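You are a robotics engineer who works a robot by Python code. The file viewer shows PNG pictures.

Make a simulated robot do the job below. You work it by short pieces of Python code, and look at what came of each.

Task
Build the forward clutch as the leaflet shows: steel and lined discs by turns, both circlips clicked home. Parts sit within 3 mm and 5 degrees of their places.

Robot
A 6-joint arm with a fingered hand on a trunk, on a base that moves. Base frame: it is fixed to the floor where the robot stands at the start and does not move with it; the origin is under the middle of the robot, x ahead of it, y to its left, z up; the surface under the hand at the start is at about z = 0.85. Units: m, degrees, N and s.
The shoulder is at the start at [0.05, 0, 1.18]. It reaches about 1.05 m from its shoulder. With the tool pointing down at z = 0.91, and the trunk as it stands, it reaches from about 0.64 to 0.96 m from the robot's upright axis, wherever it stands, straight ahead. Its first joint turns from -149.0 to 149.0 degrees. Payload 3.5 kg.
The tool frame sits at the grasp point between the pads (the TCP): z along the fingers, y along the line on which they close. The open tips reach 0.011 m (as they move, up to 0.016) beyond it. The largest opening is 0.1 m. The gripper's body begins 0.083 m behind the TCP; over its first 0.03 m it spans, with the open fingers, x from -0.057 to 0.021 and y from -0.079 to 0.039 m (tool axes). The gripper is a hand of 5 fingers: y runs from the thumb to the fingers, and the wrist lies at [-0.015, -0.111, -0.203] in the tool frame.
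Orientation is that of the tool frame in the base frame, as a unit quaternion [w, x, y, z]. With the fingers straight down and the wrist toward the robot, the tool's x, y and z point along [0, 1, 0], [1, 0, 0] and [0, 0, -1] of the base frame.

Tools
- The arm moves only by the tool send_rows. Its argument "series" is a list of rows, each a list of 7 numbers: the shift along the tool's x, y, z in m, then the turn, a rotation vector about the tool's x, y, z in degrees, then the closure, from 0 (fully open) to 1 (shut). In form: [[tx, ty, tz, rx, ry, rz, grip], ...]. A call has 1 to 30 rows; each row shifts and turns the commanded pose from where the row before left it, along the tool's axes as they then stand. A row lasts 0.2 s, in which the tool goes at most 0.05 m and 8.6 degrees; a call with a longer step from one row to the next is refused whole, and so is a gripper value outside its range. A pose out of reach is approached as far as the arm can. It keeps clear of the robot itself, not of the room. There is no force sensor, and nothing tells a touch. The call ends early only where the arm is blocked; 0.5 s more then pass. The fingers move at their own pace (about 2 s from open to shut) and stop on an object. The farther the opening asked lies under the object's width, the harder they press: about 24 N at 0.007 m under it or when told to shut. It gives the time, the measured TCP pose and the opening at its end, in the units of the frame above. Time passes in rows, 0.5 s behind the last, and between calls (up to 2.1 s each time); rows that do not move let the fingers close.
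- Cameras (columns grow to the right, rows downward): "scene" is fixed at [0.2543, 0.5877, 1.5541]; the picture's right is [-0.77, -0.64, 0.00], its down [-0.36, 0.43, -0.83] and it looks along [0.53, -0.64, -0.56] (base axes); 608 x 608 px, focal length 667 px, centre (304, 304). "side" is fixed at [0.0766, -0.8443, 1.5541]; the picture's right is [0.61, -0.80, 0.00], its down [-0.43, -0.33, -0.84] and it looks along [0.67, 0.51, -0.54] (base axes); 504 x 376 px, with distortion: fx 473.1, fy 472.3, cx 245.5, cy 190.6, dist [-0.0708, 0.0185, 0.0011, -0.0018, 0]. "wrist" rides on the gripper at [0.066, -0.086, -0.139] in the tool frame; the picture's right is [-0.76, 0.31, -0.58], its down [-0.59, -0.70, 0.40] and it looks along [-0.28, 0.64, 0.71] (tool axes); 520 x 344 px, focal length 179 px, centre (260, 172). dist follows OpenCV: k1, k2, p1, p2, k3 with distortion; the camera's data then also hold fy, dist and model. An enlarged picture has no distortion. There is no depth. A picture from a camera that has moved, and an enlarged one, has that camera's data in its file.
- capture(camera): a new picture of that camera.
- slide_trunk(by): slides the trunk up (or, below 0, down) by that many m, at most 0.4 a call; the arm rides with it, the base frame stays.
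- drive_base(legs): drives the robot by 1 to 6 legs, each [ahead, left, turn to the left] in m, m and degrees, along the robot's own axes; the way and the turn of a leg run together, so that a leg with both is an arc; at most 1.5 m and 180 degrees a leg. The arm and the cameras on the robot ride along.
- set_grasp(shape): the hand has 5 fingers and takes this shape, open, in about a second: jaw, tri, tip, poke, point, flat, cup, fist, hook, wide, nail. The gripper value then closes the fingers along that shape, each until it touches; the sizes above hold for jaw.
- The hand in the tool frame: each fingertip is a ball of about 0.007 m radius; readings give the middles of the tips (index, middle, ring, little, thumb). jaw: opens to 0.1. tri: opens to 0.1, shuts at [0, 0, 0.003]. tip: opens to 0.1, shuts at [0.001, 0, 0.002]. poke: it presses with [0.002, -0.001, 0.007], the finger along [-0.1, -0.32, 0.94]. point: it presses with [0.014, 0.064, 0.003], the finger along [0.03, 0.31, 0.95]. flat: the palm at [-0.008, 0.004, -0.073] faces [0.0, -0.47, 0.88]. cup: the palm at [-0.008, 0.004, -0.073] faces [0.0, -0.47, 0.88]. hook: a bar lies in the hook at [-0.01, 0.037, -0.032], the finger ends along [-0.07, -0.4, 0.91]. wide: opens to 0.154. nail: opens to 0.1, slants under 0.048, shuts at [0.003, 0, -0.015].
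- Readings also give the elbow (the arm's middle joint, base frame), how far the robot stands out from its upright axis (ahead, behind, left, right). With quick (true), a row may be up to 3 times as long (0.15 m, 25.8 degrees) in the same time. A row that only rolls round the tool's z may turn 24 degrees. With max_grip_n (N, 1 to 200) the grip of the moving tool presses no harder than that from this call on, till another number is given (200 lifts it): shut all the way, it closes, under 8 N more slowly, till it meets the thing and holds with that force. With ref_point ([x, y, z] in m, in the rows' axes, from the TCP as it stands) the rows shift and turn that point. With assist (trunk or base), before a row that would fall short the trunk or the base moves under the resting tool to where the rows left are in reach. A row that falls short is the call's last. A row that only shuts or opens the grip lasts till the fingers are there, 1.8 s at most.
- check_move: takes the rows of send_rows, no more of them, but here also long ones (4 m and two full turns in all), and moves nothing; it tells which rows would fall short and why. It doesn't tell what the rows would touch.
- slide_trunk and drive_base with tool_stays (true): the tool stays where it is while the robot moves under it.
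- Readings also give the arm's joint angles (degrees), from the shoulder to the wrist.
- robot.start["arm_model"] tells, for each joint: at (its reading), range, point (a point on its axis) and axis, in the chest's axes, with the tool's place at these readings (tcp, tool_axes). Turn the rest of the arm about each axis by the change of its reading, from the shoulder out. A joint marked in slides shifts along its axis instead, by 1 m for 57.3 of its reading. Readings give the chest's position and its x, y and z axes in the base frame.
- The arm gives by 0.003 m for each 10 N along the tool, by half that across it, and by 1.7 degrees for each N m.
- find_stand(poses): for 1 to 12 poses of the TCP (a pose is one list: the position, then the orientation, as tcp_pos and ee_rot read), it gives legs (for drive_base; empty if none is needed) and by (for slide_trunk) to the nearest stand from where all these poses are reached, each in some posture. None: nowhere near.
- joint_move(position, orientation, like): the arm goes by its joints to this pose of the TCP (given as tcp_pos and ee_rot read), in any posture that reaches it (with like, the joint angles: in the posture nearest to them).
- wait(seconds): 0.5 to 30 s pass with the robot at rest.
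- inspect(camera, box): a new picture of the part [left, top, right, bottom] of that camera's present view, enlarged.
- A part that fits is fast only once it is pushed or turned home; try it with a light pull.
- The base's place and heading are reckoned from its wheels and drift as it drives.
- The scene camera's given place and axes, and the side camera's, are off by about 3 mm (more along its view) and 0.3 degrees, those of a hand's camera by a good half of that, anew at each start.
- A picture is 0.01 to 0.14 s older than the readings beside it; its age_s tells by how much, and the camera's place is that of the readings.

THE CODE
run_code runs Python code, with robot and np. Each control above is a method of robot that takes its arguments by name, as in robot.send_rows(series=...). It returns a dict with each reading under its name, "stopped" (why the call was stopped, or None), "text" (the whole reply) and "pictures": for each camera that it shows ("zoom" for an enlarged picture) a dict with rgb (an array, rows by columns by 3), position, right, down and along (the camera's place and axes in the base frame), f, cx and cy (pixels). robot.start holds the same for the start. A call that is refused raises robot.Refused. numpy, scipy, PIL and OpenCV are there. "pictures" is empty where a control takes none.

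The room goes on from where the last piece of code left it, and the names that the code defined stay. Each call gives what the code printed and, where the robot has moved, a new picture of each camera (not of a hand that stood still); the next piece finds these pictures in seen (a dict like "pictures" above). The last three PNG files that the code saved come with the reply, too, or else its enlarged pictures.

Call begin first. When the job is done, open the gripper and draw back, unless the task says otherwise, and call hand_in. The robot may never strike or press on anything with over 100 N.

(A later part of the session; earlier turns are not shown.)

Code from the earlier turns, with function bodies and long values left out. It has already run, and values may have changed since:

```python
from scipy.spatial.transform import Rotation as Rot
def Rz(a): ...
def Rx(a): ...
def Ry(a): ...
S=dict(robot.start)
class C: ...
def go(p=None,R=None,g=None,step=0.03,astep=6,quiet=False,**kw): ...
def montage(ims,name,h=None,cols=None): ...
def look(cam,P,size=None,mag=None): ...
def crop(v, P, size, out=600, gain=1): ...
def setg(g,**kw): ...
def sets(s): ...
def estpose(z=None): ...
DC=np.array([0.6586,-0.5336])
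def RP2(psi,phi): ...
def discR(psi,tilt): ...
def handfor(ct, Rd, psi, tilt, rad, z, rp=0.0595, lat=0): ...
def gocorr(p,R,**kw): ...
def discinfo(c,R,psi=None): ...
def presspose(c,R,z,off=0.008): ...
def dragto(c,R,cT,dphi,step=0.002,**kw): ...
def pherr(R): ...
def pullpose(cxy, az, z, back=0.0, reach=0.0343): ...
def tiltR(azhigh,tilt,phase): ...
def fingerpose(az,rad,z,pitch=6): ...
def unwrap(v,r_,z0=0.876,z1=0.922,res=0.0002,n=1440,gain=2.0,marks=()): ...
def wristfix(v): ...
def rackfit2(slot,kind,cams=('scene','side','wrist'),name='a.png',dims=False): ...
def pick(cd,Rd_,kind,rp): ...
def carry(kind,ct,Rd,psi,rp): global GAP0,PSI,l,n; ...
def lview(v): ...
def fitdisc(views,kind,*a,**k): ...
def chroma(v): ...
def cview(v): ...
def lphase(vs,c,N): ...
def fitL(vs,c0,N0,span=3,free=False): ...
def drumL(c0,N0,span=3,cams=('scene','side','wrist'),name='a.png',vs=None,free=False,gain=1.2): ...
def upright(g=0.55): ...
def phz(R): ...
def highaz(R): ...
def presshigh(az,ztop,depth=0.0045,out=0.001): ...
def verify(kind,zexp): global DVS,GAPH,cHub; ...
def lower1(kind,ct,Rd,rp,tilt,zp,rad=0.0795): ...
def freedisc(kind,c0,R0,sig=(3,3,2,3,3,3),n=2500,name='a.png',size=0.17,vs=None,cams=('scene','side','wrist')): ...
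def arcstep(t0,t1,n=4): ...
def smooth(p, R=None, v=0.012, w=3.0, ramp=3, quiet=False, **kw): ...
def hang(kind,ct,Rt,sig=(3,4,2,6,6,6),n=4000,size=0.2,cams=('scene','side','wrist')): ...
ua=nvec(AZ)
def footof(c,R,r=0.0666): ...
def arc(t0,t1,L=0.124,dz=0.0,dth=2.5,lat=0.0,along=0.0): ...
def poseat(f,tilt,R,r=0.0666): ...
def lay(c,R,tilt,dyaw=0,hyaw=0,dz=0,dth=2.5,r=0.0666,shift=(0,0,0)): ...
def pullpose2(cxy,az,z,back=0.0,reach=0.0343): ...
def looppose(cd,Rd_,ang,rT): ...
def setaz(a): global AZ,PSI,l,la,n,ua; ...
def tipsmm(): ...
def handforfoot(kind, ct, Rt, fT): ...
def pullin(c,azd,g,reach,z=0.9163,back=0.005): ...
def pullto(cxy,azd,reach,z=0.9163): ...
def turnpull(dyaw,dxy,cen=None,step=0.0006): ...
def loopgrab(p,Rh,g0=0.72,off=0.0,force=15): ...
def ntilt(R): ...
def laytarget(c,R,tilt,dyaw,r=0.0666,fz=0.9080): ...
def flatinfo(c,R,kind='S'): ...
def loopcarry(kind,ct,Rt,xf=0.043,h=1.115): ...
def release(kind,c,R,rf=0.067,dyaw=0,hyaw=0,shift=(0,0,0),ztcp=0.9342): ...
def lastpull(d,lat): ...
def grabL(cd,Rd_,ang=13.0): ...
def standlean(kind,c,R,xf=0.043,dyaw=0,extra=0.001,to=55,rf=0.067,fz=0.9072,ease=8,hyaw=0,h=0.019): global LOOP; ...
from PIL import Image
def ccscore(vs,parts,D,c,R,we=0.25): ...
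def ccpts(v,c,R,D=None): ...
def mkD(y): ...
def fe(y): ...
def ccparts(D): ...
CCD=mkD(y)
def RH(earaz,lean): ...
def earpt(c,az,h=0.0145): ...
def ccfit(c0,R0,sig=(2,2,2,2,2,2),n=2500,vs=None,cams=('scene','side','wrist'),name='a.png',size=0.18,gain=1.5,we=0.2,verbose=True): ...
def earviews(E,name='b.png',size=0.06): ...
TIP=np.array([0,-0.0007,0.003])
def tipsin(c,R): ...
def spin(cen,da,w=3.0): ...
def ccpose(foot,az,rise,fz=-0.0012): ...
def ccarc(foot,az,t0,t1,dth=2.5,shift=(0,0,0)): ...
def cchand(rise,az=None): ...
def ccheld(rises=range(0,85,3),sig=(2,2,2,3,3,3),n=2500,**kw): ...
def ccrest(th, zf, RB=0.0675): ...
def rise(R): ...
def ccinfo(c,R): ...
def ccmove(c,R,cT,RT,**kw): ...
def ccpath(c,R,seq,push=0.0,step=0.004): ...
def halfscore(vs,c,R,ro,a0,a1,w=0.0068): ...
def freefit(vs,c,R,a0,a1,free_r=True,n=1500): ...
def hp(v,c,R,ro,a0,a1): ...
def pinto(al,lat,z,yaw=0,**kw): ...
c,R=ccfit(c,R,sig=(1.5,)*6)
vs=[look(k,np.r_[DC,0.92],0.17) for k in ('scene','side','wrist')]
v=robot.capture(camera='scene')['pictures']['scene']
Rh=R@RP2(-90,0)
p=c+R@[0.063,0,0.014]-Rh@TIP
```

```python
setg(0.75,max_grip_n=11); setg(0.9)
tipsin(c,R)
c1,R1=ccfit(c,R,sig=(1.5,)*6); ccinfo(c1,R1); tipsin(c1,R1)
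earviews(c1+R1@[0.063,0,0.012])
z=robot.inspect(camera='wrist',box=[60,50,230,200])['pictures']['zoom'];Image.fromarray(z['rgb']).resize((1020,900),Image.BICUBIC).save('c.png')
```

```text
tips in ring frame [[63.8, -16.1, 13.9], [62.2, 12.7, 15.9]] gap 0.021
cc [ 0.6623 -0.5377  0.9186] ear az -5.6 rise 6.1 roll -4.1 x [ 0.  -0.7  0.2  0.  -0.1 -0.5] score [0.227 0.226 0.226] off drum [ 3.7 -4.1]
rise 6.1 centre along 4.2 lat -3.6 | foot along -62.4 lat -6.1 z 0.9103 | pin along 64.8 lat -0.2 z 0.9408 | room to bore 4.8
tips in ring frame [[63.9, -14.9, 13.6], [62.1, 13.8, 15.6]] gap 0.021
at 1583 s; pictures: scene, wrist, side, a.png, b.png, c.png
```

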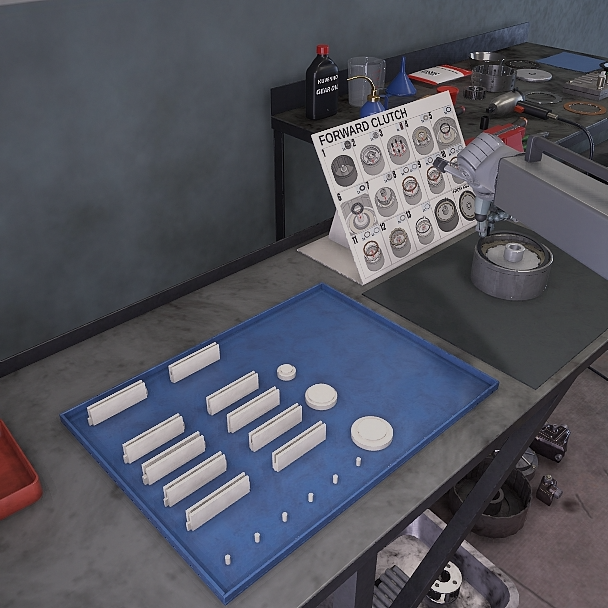

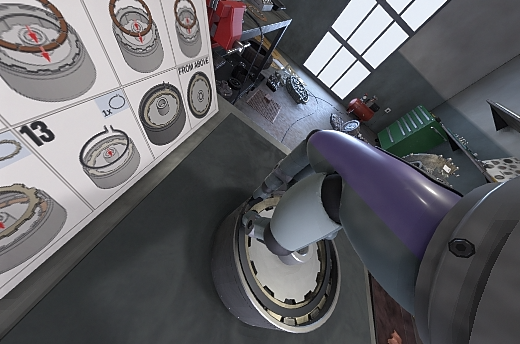

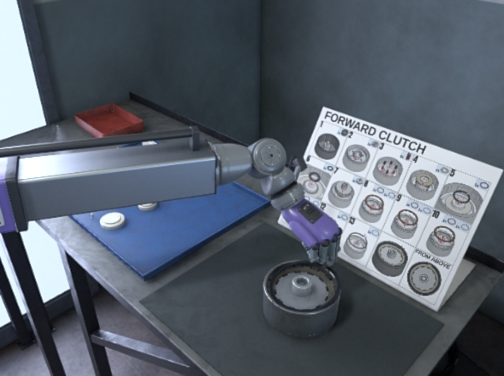

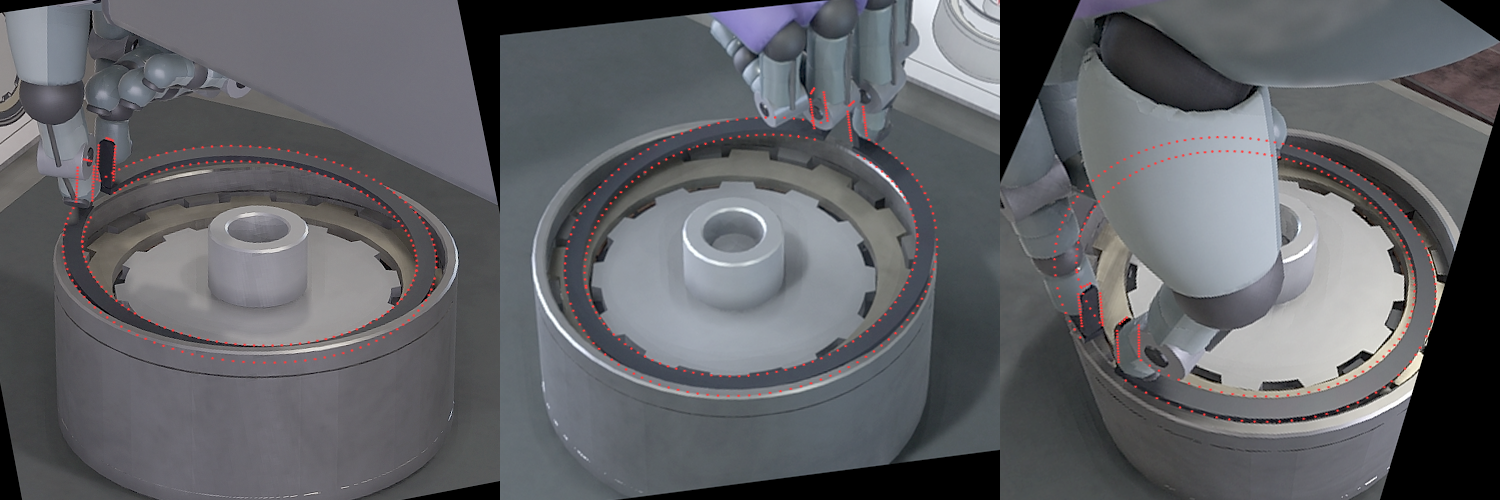

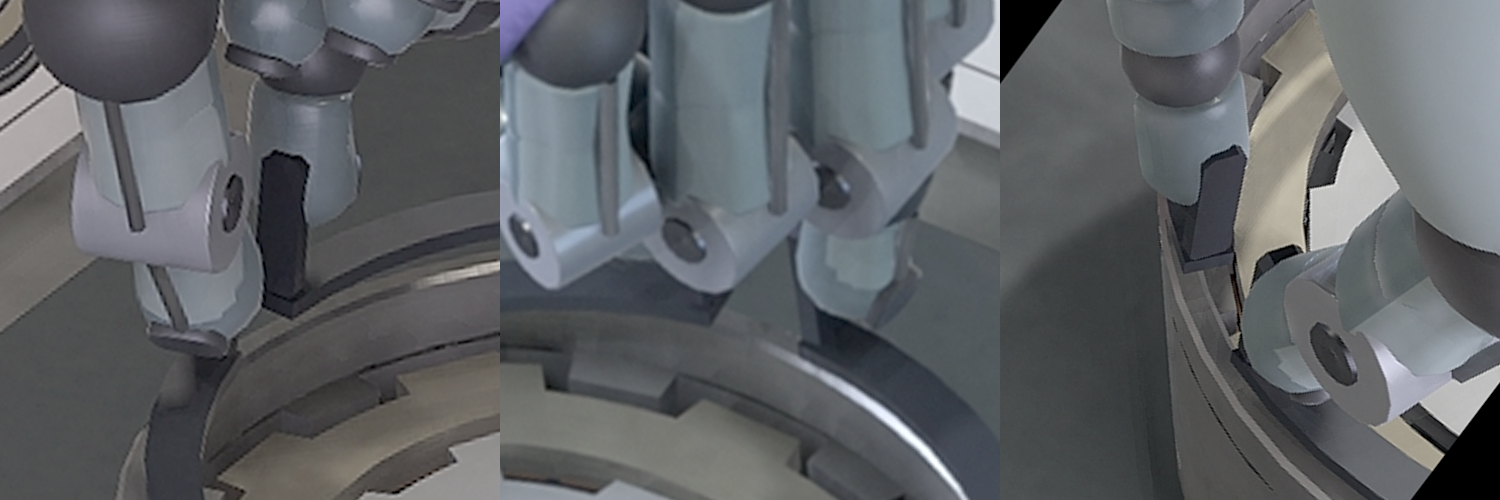

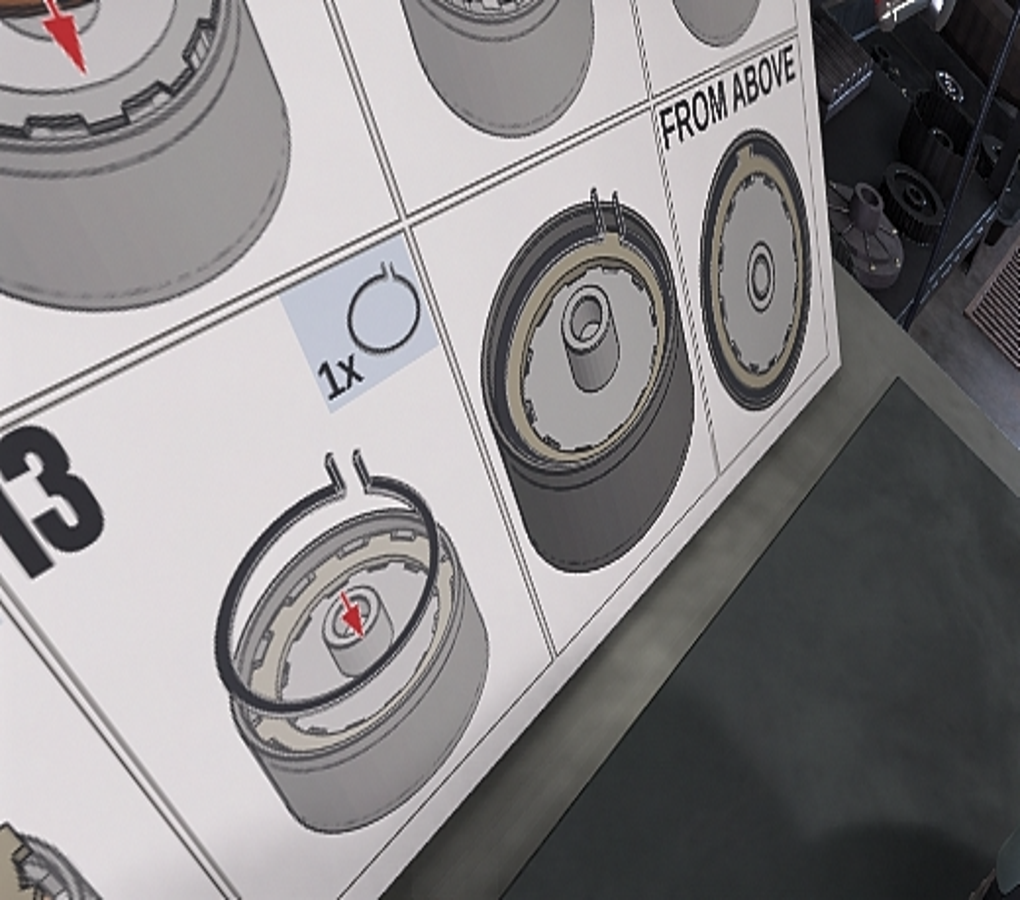

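```python
c,R=c1,R1
cT=np.r_[c[:2],0.9211];RT=Rz(-5.8)
p_before=C.p.copy()
ccmove(c,R,cT,RT,v=0.0012,w=1.5,quiet=True)
print((C.p-p_before)*1000)
c1,R1=ccfit((c+cT)/2,Rz(-5.8)@Ry(-3)@Rx(-2),sig=(1.5,1.5,2,3,3,1.5)); ccinfo(c1,R1); tipsin(c1,R1)
earviews(c1+R1@[0.063,0,0.012])
```

```text
[ 1.8746 -2.0311 -3.9853]
cc [ 0.6629 -0.5375  0.9209] ear az -6.1 rise 0.8 roll -0.4 x [ 0.6  0.1  1.1  1.6  2.3 -0.2] score [0.239 0.239 0.239] off drum [ 4.3 -3.9]
rise 0.8 centre along 4.8 lat -3.4 | foot along -62.4 lat -4.8 z 0.9188 | pin along 67.2 lat -1.9 z 0.9376 | room to bore 5.1
tips in ring frame [[63.4, -14.9, 13.3], [61.6, 13.9, 15.5]] gap 0.0214
at 1585 s; pictures: scene, wrist, side, a.png, b.png
```

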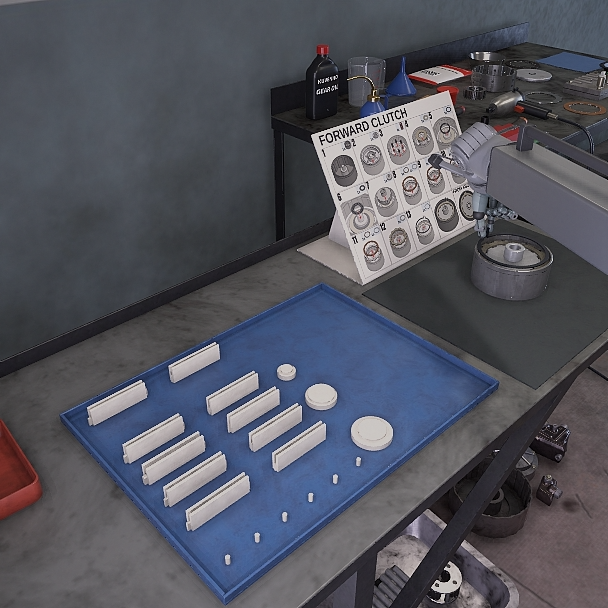

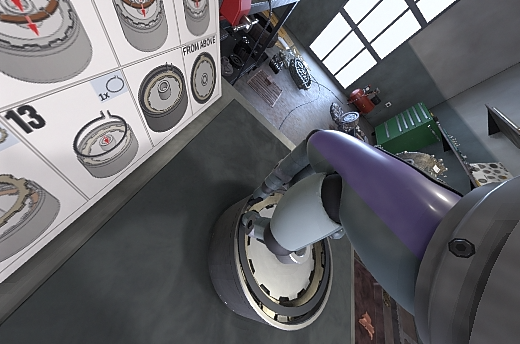

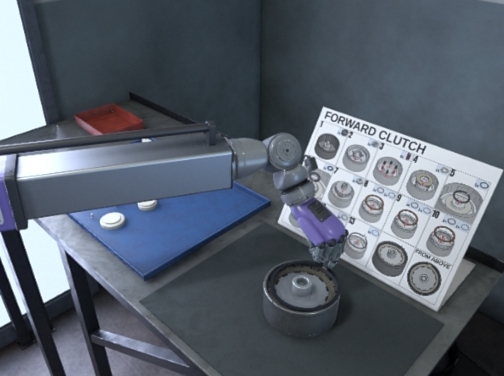

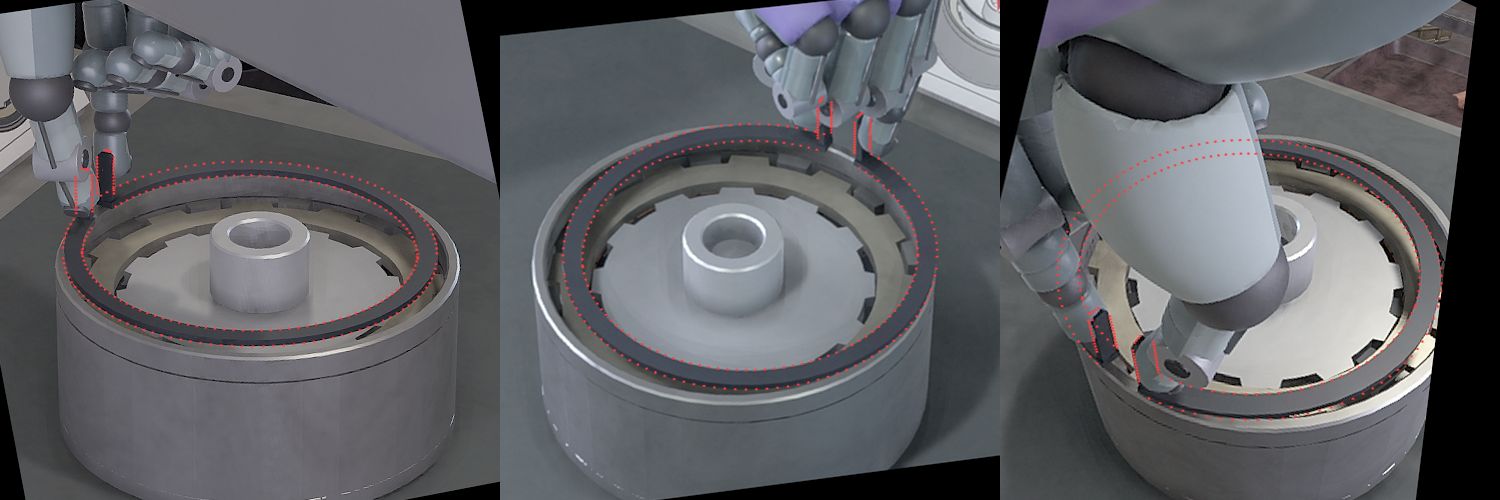

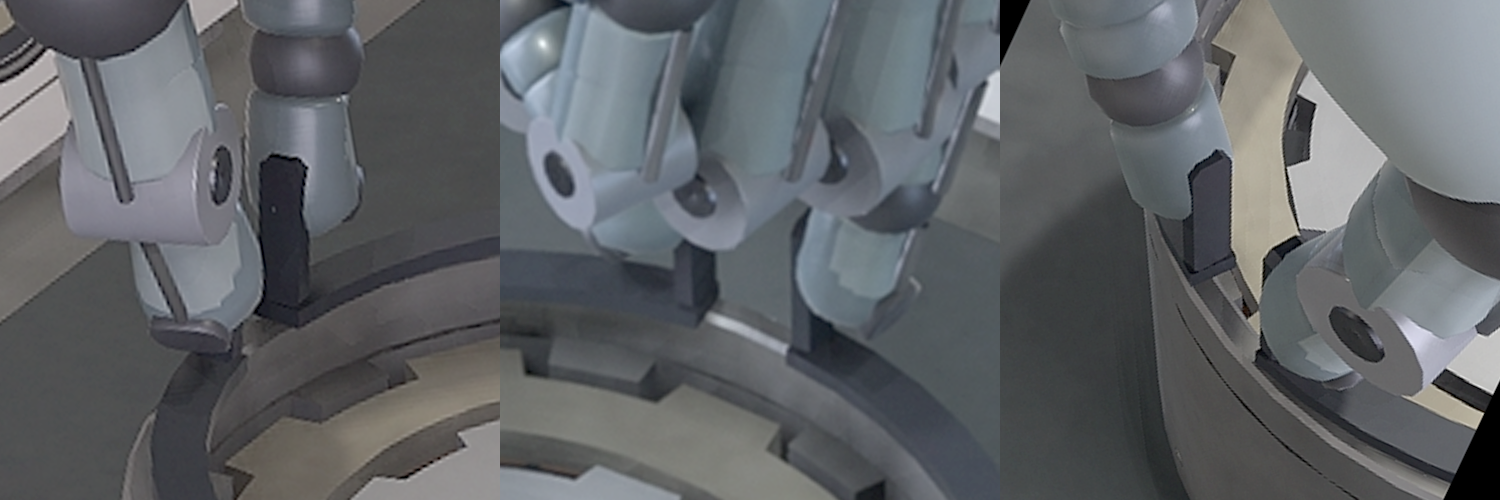

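```python
c,R=c1,R1
cT=np.r_[DC,c[2]-0.0003];RT=Rz(-7.3+6.1)@R
ccmove(c,R,cT,RT,v=0.0012,w=1.5,quiet=True)
c1,R1=ccfit(cT-[0,0,0.002],Rz(-7.3)@Ry(-2),sig=(1.5,1.5,2,2,3,1.5)); ccinfo(c1,R1); tipsin(c1,R1)
earviews(c1+R1@[0.063,0,0.012])
```

```text
cc [ 0.6595 -0.5347  0.9191] ear az -6.9 rise 1.9 roll -2.2 x [ 1.  -1.   0.4 -2.3  0.1  0.5] score [0.232 0.23  0.23 ] off drum [ 0.9 -1.1]
rise 1.9 centre along 1.0 lat -1.0 | foot along -66.1 lat -1.7 z 0.9156 | pin along 63.1 lat 0.2 z 0.9369 | room to bore 1.3
tips in ring frame [[62.9, -15.1, 11.9], [62.1, 13.8, 12.8]] gap 0.0214
at 1586 s; pictures: scene, wrist, side, a.png, b.png
```

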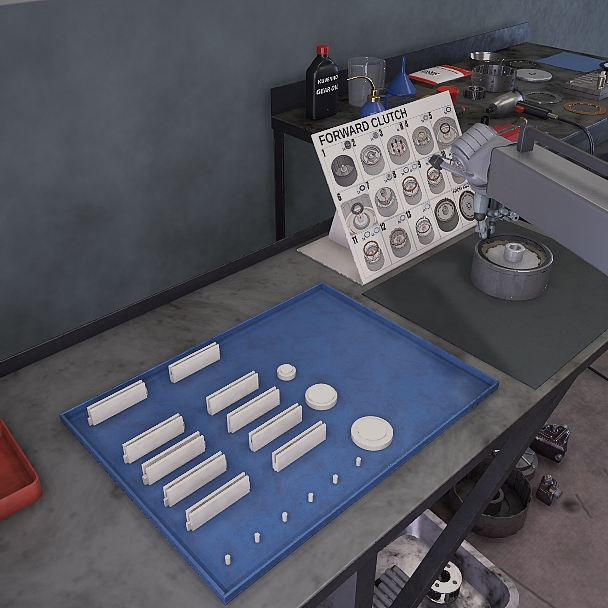

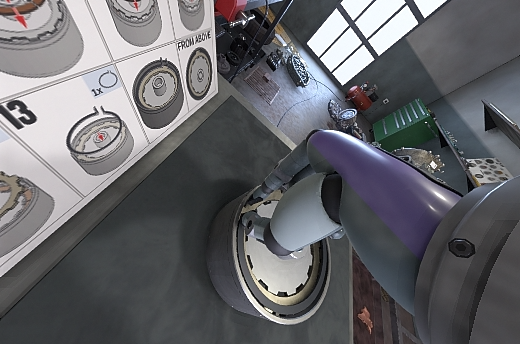

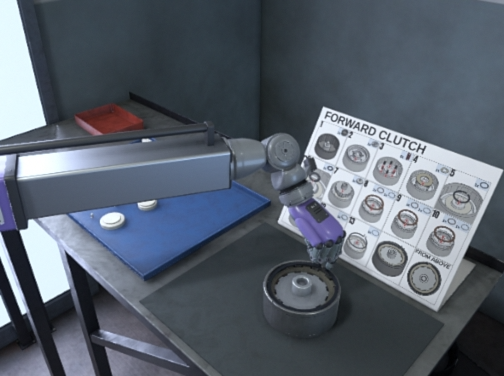

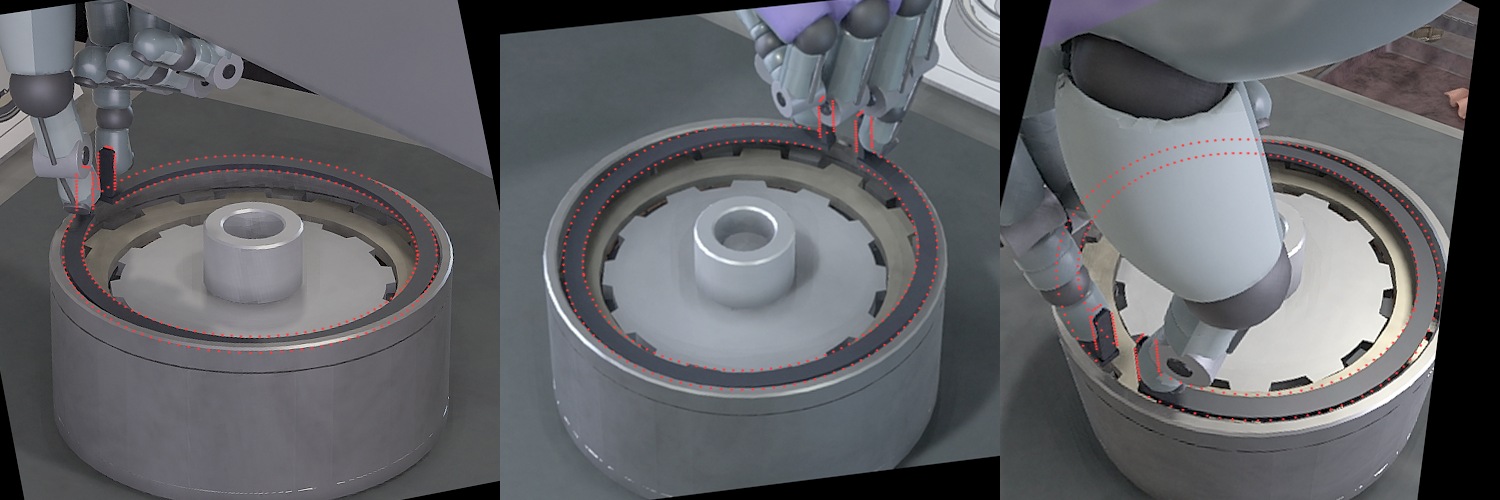

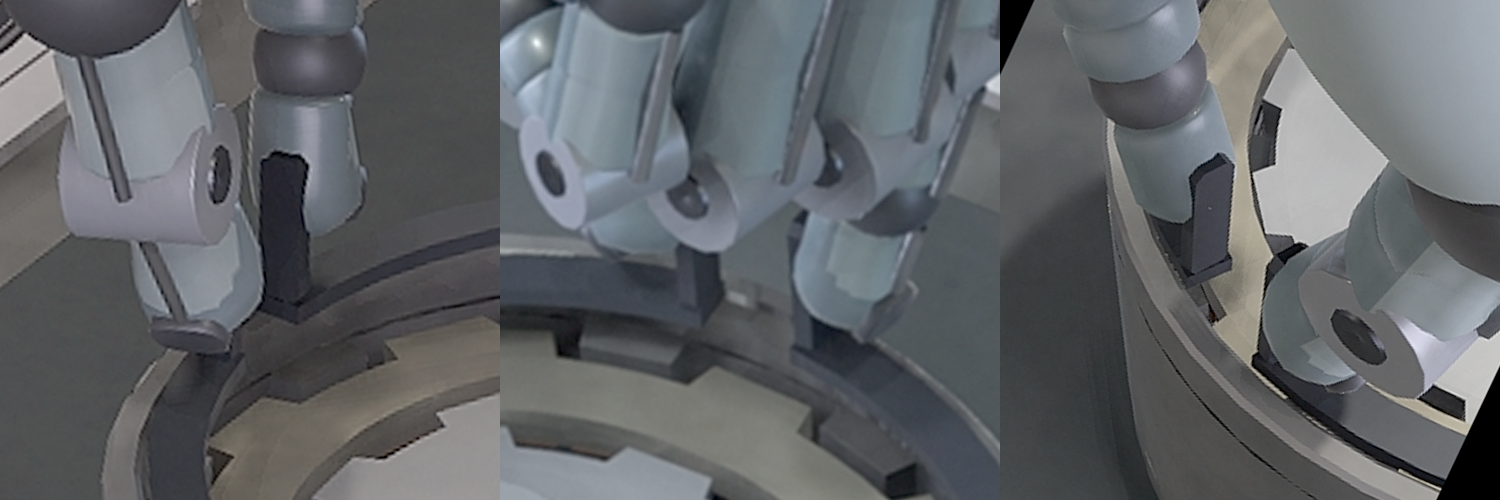

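```python
c,R=c1,R1
smooth(C.p+[-0.0012,0.0013,0],v=0.0008,quiet=True)
smooth(C.p+[0,0,-0.003],v=0.0008,quiet=True)
c1,R1=ccfit(np.r_[DC,0.9155],Rz(-7.3)@Ry(-2)@Rx(-1),sig=(1,1,2,2,2,1.5)); ccinfo(c1,R1); tipsin(c1,R1)
earviews(c1+R1@[0.063,0,0.012])
```

```text
cc [ 0.6582 -0.5332  0.9184] ear az -7.2 rise -0.2 roll -0.5 x [-0.4  0.3  2.9  0.5  2.3  0.1] score [0.214 0.213 0.213] off drum [-0.4  0.4]
rise -0.2 centre along -0.5 lat 0.3 | foot along -67.7 lat 0.2 z 0.9174 | pin along 62.3 lat 0.6 z 0.9339 | room to bore -0.2
tips in ring frame [[62.6, -14.6, 13.7], [61.2, 14.1, 14.9]] gap 0.0214
at 1589 s; pictures: scene, wrist, side, a.png, b.png
```

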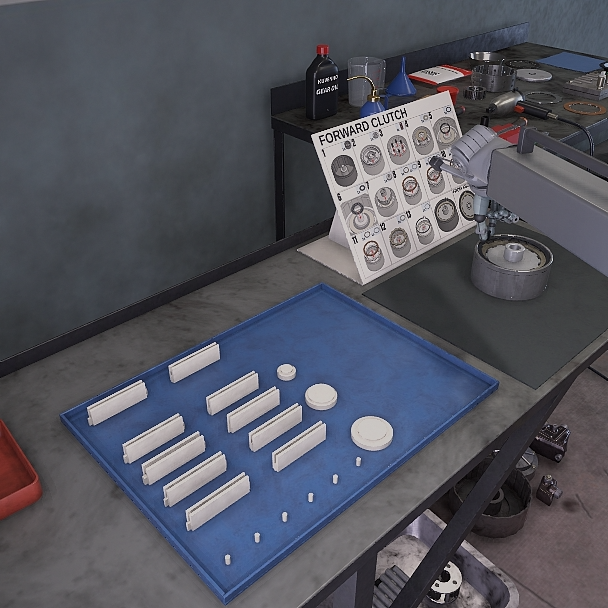

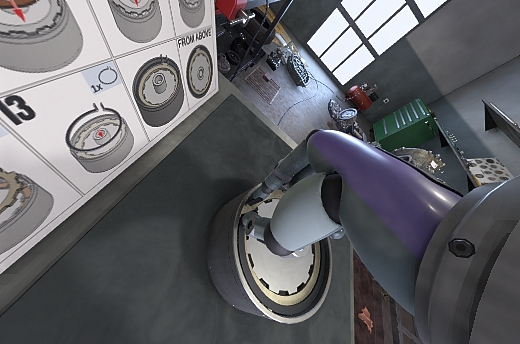

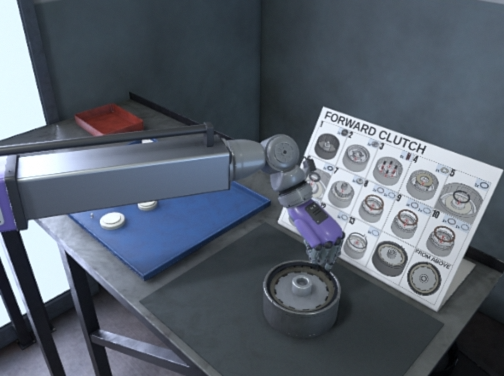

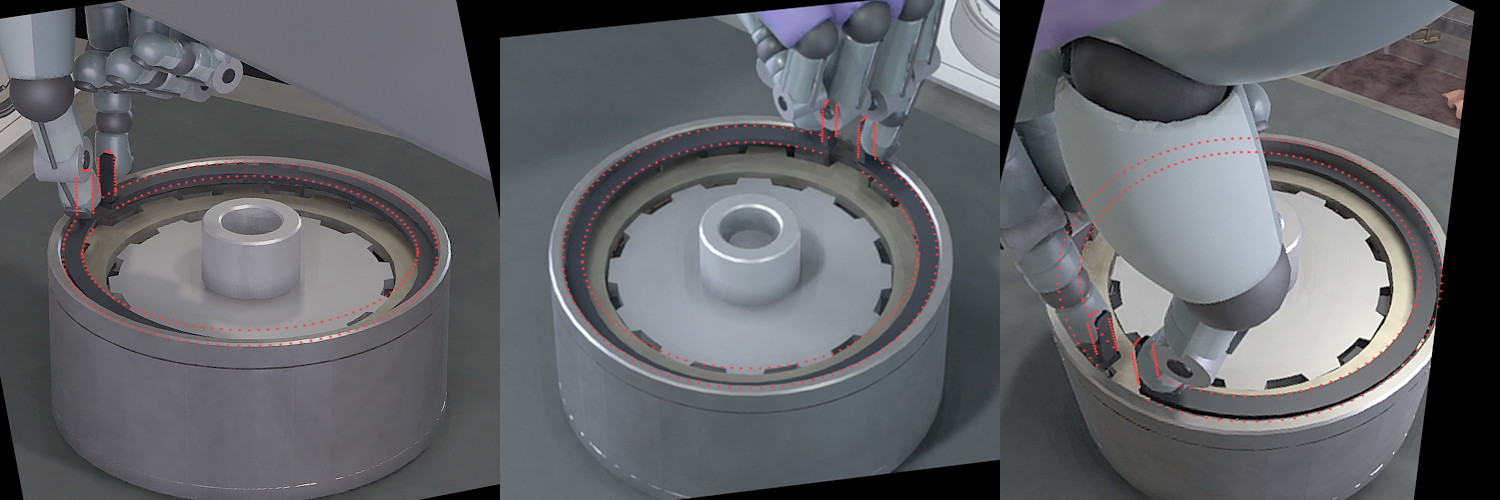

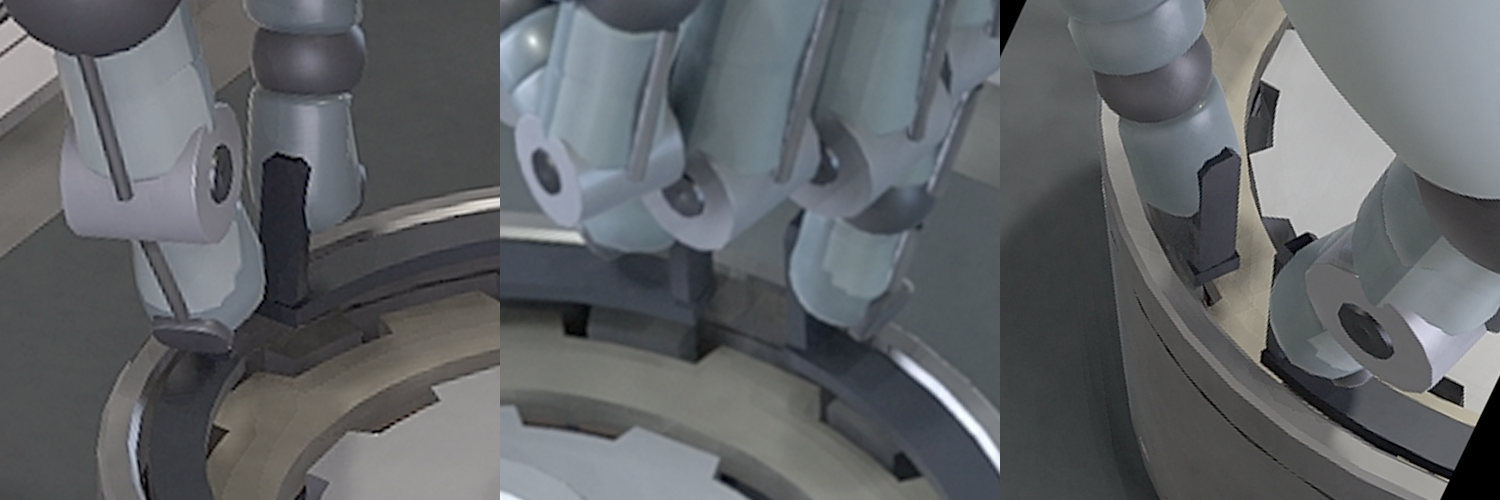

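```python
smooth(C.p+[0,0,-0.0035],v=0.0008,quiet=True)
earviews(np.r_[DC,0.926]+ua*0.063,'c.png')
setg(0.70);setg(0.64,max_grip_n=200)
smooth(C.p+[0,0,0.04],v=0.006,quiet=True)
c1,R1=ccfit(np.r_[DC,0.9125],Rz(-7.3),sig=(0.7,0.7,1.2,1,1,1.5)); ccinfo(c1,R1)
vs=[look(k,np.r_[DC,0.92],0.17) for k in ('scene','side','wrist')]
montage([crop(v,np.r_[DC,0.915],0.16,750,1.5) for v in vs[:2]],'b.png')
```

```text
cc [ 0.658  -0.5338  0.9116] ear az -6.6 rise -0.4 roll 0.3 x [-0.6 -0.3 -0.9  0.3  0.4  0.8] score [0.235 0.235 0.235] off drum [-0.6 -0.2]
rise -0.4 centre along -0.6 lat -0.3 | foot along -67.8 lat -1.2 z 0.9109 | pin along 62.2 lat 0.4 z 0.9269 | room to bore -0.3
at 1595 s; pictures: scene, wrist, side, c.png, a.png, b.png
```

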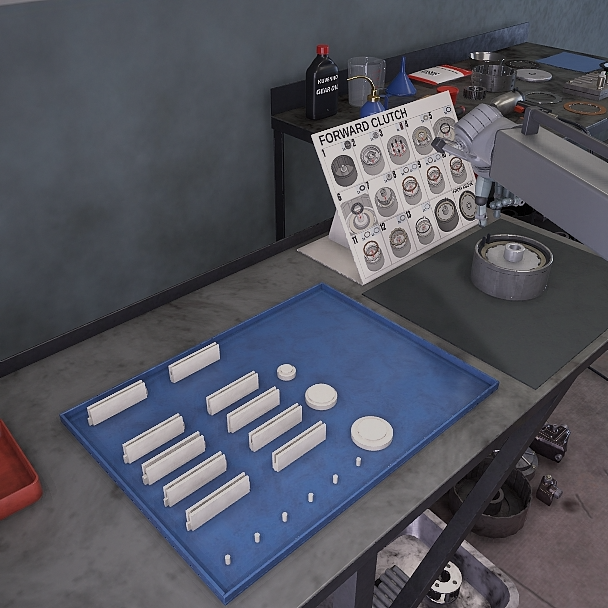

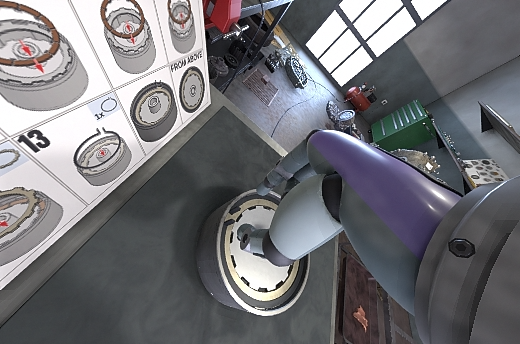

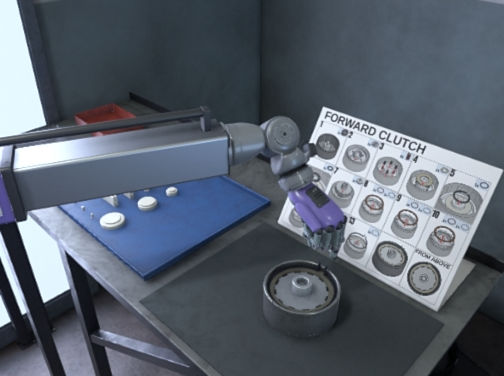

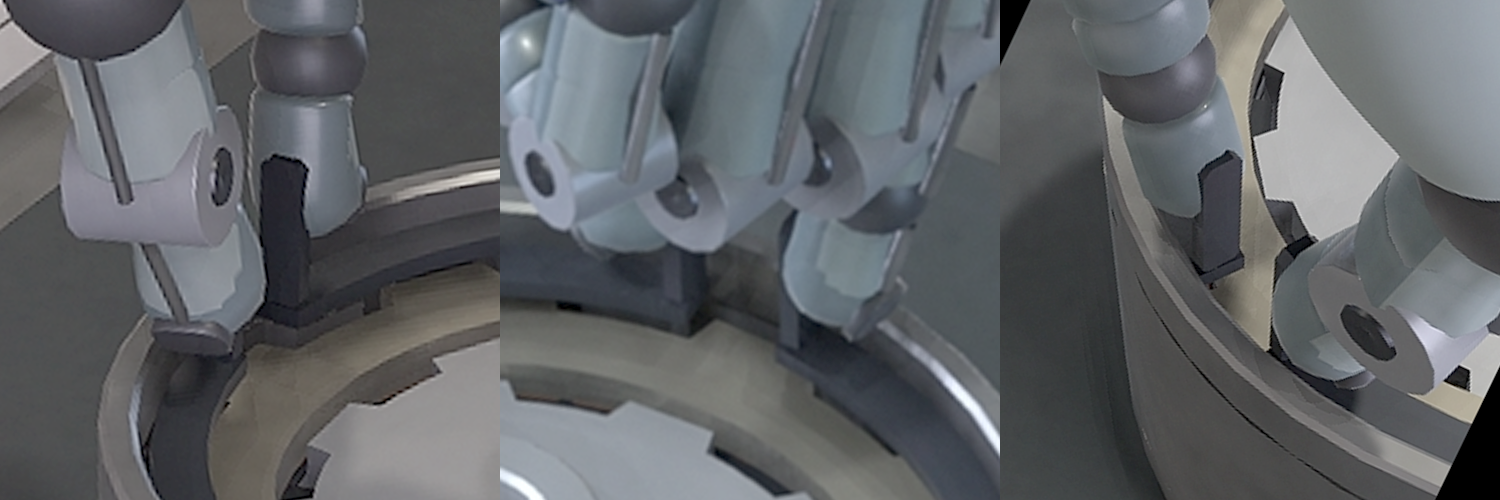

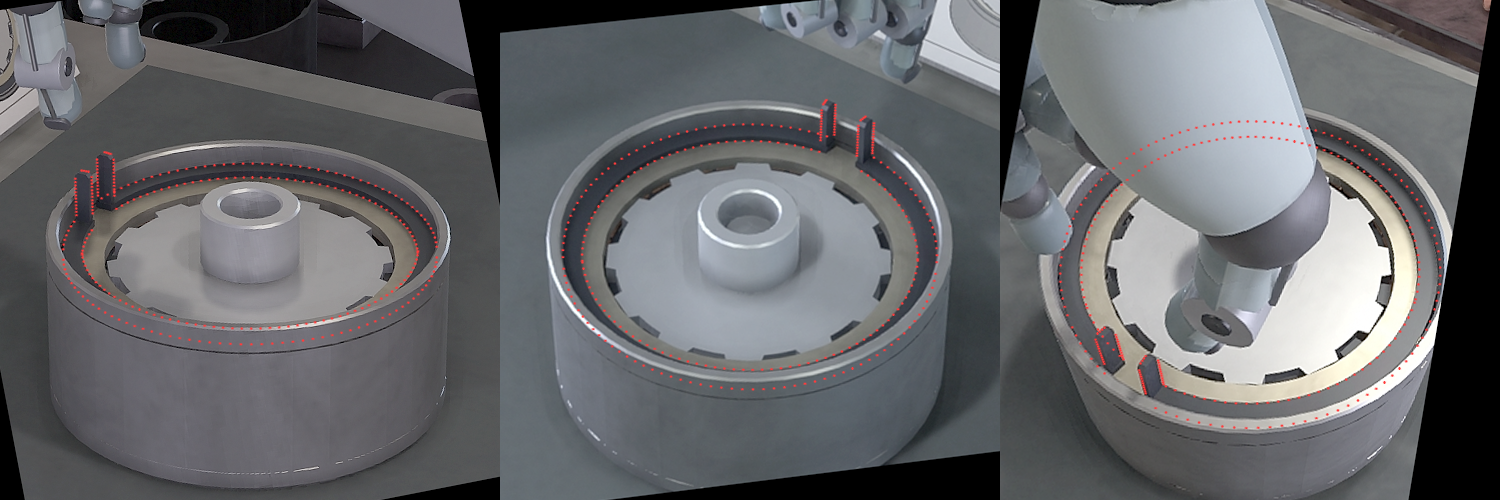

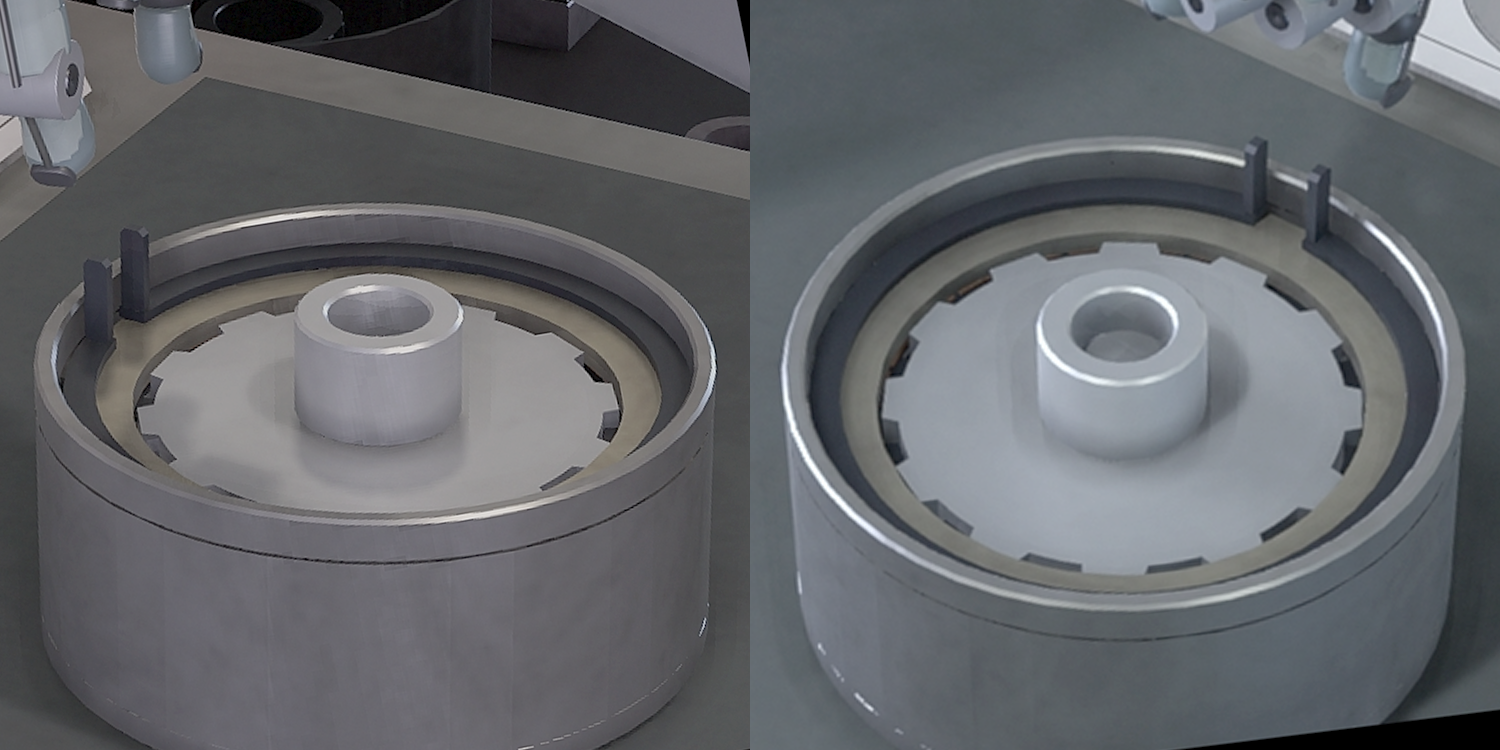

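```python
CC0=(c1.copy(),R1.copy())
go(np.r_[DC,1.0],RP2(-97,0),quiet=True)
BASE=[look(k,np.r_[DC,0.92],0.17) for k in ('scene','side')]
np.set_printoptions(suppress=True,linewidth=160)
print((sets('wide')*1000).round(1).tolist())
for g in (0.1,0.2,0.25,0.3,0.35):
    T=setg(g,max_grip_n=200); print(g,(T*1000).round(1).tolist())
vs=[look(k,C.p+[0,0,0.02],0.2) for k in ('scene','side')]
montage([crop(v,C.p+[0,0,0.0],0.2,750,1.5) for v in vs[:2]],'b.png')
```

```text
[[4.4, 79.6, -16.6], [-10.8, 81.7, -13.8], [-28.0, 74.0, -12.3], [-48.2, 67.3, -31.5], [-0.9, -83.8, -13.4]]
0.1 [[6.9, 74.5, -12.9], [-11.1, 75.6, -10.2], [-28.1, 76.6, -12.3], [-44.8, 70.0, -35.1], [0.1, -76.5, -8.8]]
0.2 [[5.5, 66.4, -7.0], [-11.5, 69.0, -2.6], [-27.0, 69.0, -7.3], [-42.8, 64.1, -28.9], [-0.4, -70.2, -2.8]]
0.25 [[6.2, 62.0, -3.8], [-11.2, 64.2, -1.3], [-26.7, 65.7, -4.0], [-43.0, 60.8, -26.1], [-0.4, -63.0, -0.5]]
0.3 [[5.5, 57.8, -2.1], [-11.1, 60.5, 2.3], [-26.8, 62.2, -1.4], [-42.7, 56.7, -23.5], [-0.6, -57.6, 2.1]]
0.35 [[5.7, 54.6, 0.5], [-10.1, 56.9, 3.2], [-26.7, 58.2, -0.4], [-43.0, 54.1, -20.4], [-0.3, -58.4, 3.1]]
at 1603 s; pictures: scene, wrist, side, b.png
```

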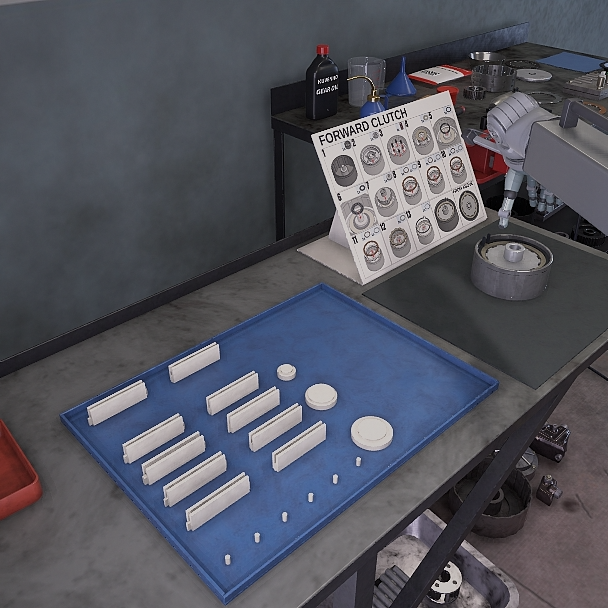

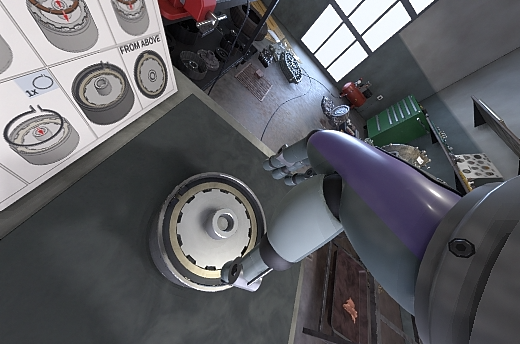

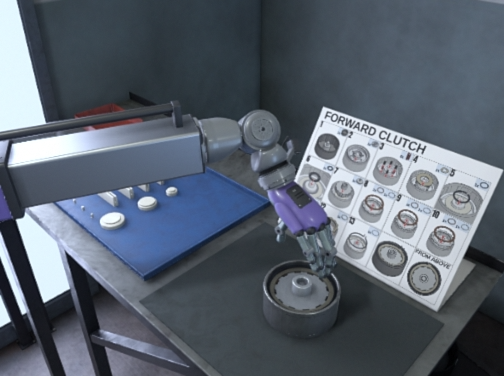

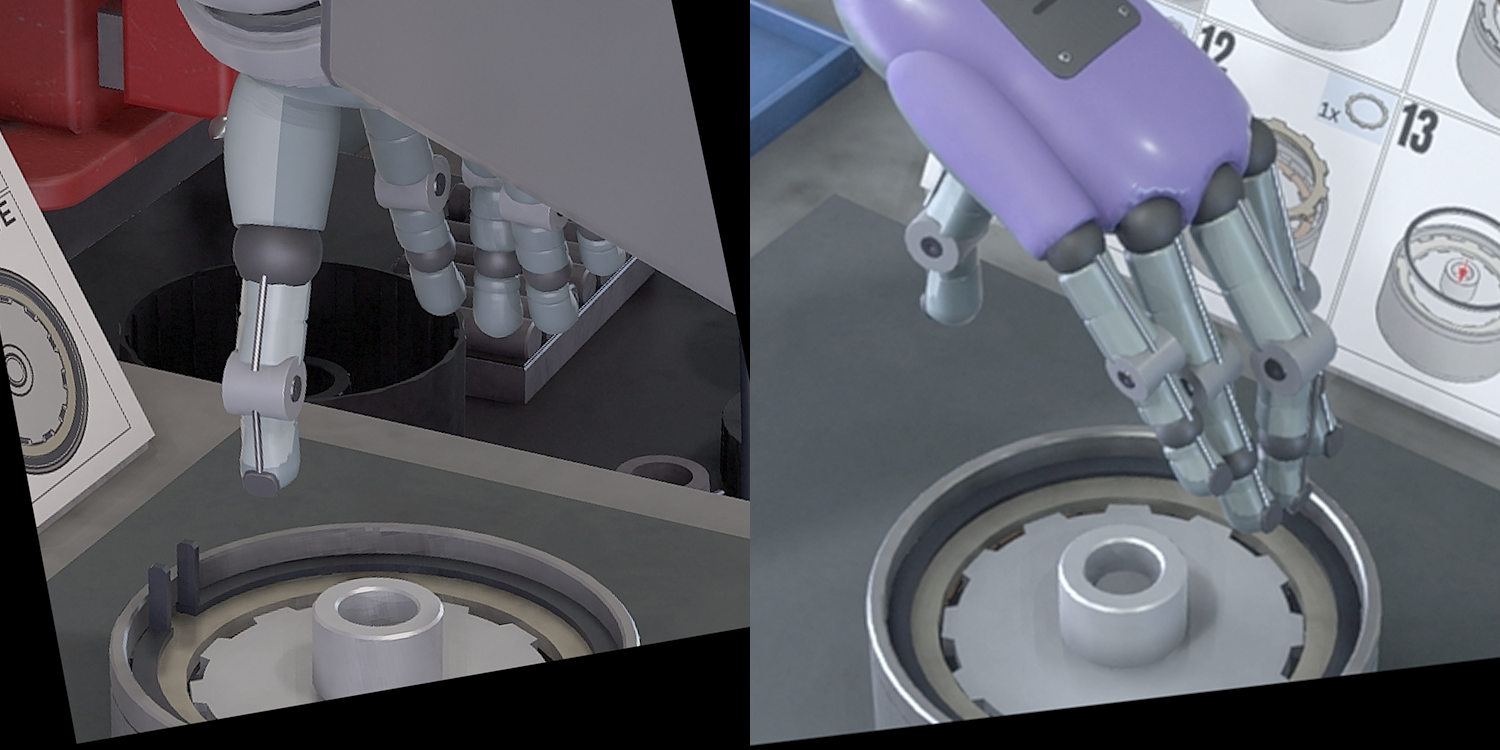

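```python
sets('tri')
Ts=[]
for i in range(4):
    Ts.append(setg(0.0))
T=np.mean(Ts,0);print((T*1000).round(1).tolist())
def presspose(yaw,T,zc):
    P=T[[0,1,4]]
    m=(P[0]+P[1])/2
    # level the line thumb -> mean of the two fingers, and half of the index/middle difference
    n=np.cross(P[0]-P[1],m-P[2]);n/=np.linalg.norm(n);n*=np.sign(n[2])
    ax=np.cross(n,[0,0,1.]);rvv=ax/np.linalg.norm(ax)*np.arcsin(np.linalg.norm(ax))
    rvv[1]*=0.5
    A=Rot.from_rotvec(rvv).as_matrix()
    Rh=RP2(yaw,0)@A
    W=P@Rh.T
    M=2*(W[1:,:2]-W[0,:2]);b=(W[1:,:2]**2).sum(1)-(W[0,:2]**2).sum()
    cen=np.linalg.solve(M,b);rad=np.linalg.norm(W[0,:2]-cen)
    p=np.r_[DC-cen,zc-W[:,2].min()]
    return p,Rh,rad,np.degrees(rvv),W[:,2]-W[:,2].min()
p,Rh,rad,rvv,dzs=presspose(-97,T,0.9190);print(p,rad,rvv,dzs)
def tipsdrum():
    pe,Re=estpose();W=pe+np.array(S['fingertips'])@Re.T
    d=W[:,:2]-DC
    print('  '.join('%s R%.1f az%.0f z%.4f'%(n,np.hypot(*d[i])*1e3,np.degrees(np.arctan2(d[i,1],d[i,0])),W[i,2]) for n,i in (('idx',0),('mid',1),('ring',2),('th',4))),'| lag mm',((pe-C.p)*1e3).round(1))
go(p+[0,0,0.025],Rh,quiet=True)
gocorr(p+[0,0,0.012],Rh,step=0.006,quiet=True);tipsdrum()
gocorr(p+[0,0,0.003],Rh,step=0.004,quiet=True);tipsdrum()
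vs=[look(k,np.r_[DC,0.92],0.17) for k in ('scene','side','wrist')]
montage([crop(v,np.r_[DC,0.925],0.17,650,1.5) for v in vs],'b.png')
```

```text
[[8.8, 56.1, -0.5], [-9.5, 56.5, 4.1], [-22.8, -17.0, -40.4], [-33.5, -15.9, -48.0], [-0.3, -58.4, 3.1]]
[ 0.6602 -0.5345  0.9225] 0.057746159520007175 [ 0.6423 -7.0614  0.    ] [0.0023 0.     0.0011]
idx R57.6 az-88 z0.9332  mid R57.9 az-106 z0.9309  ring R23.0 az130 z0.9778  th R57.7 az83 z0.9325 | lag mm [0.3 0.6 0.6]
idx R57.9 az-86 z0.9255  mid R57.8 az-105 z0.9232  ring R22.4 az127 z0.9693  th R57.6 az82 z0.9235 | lag mm [0.5 0.5 1.4]
at 1608 s; pictures: scene, wrist, side, b.png
```

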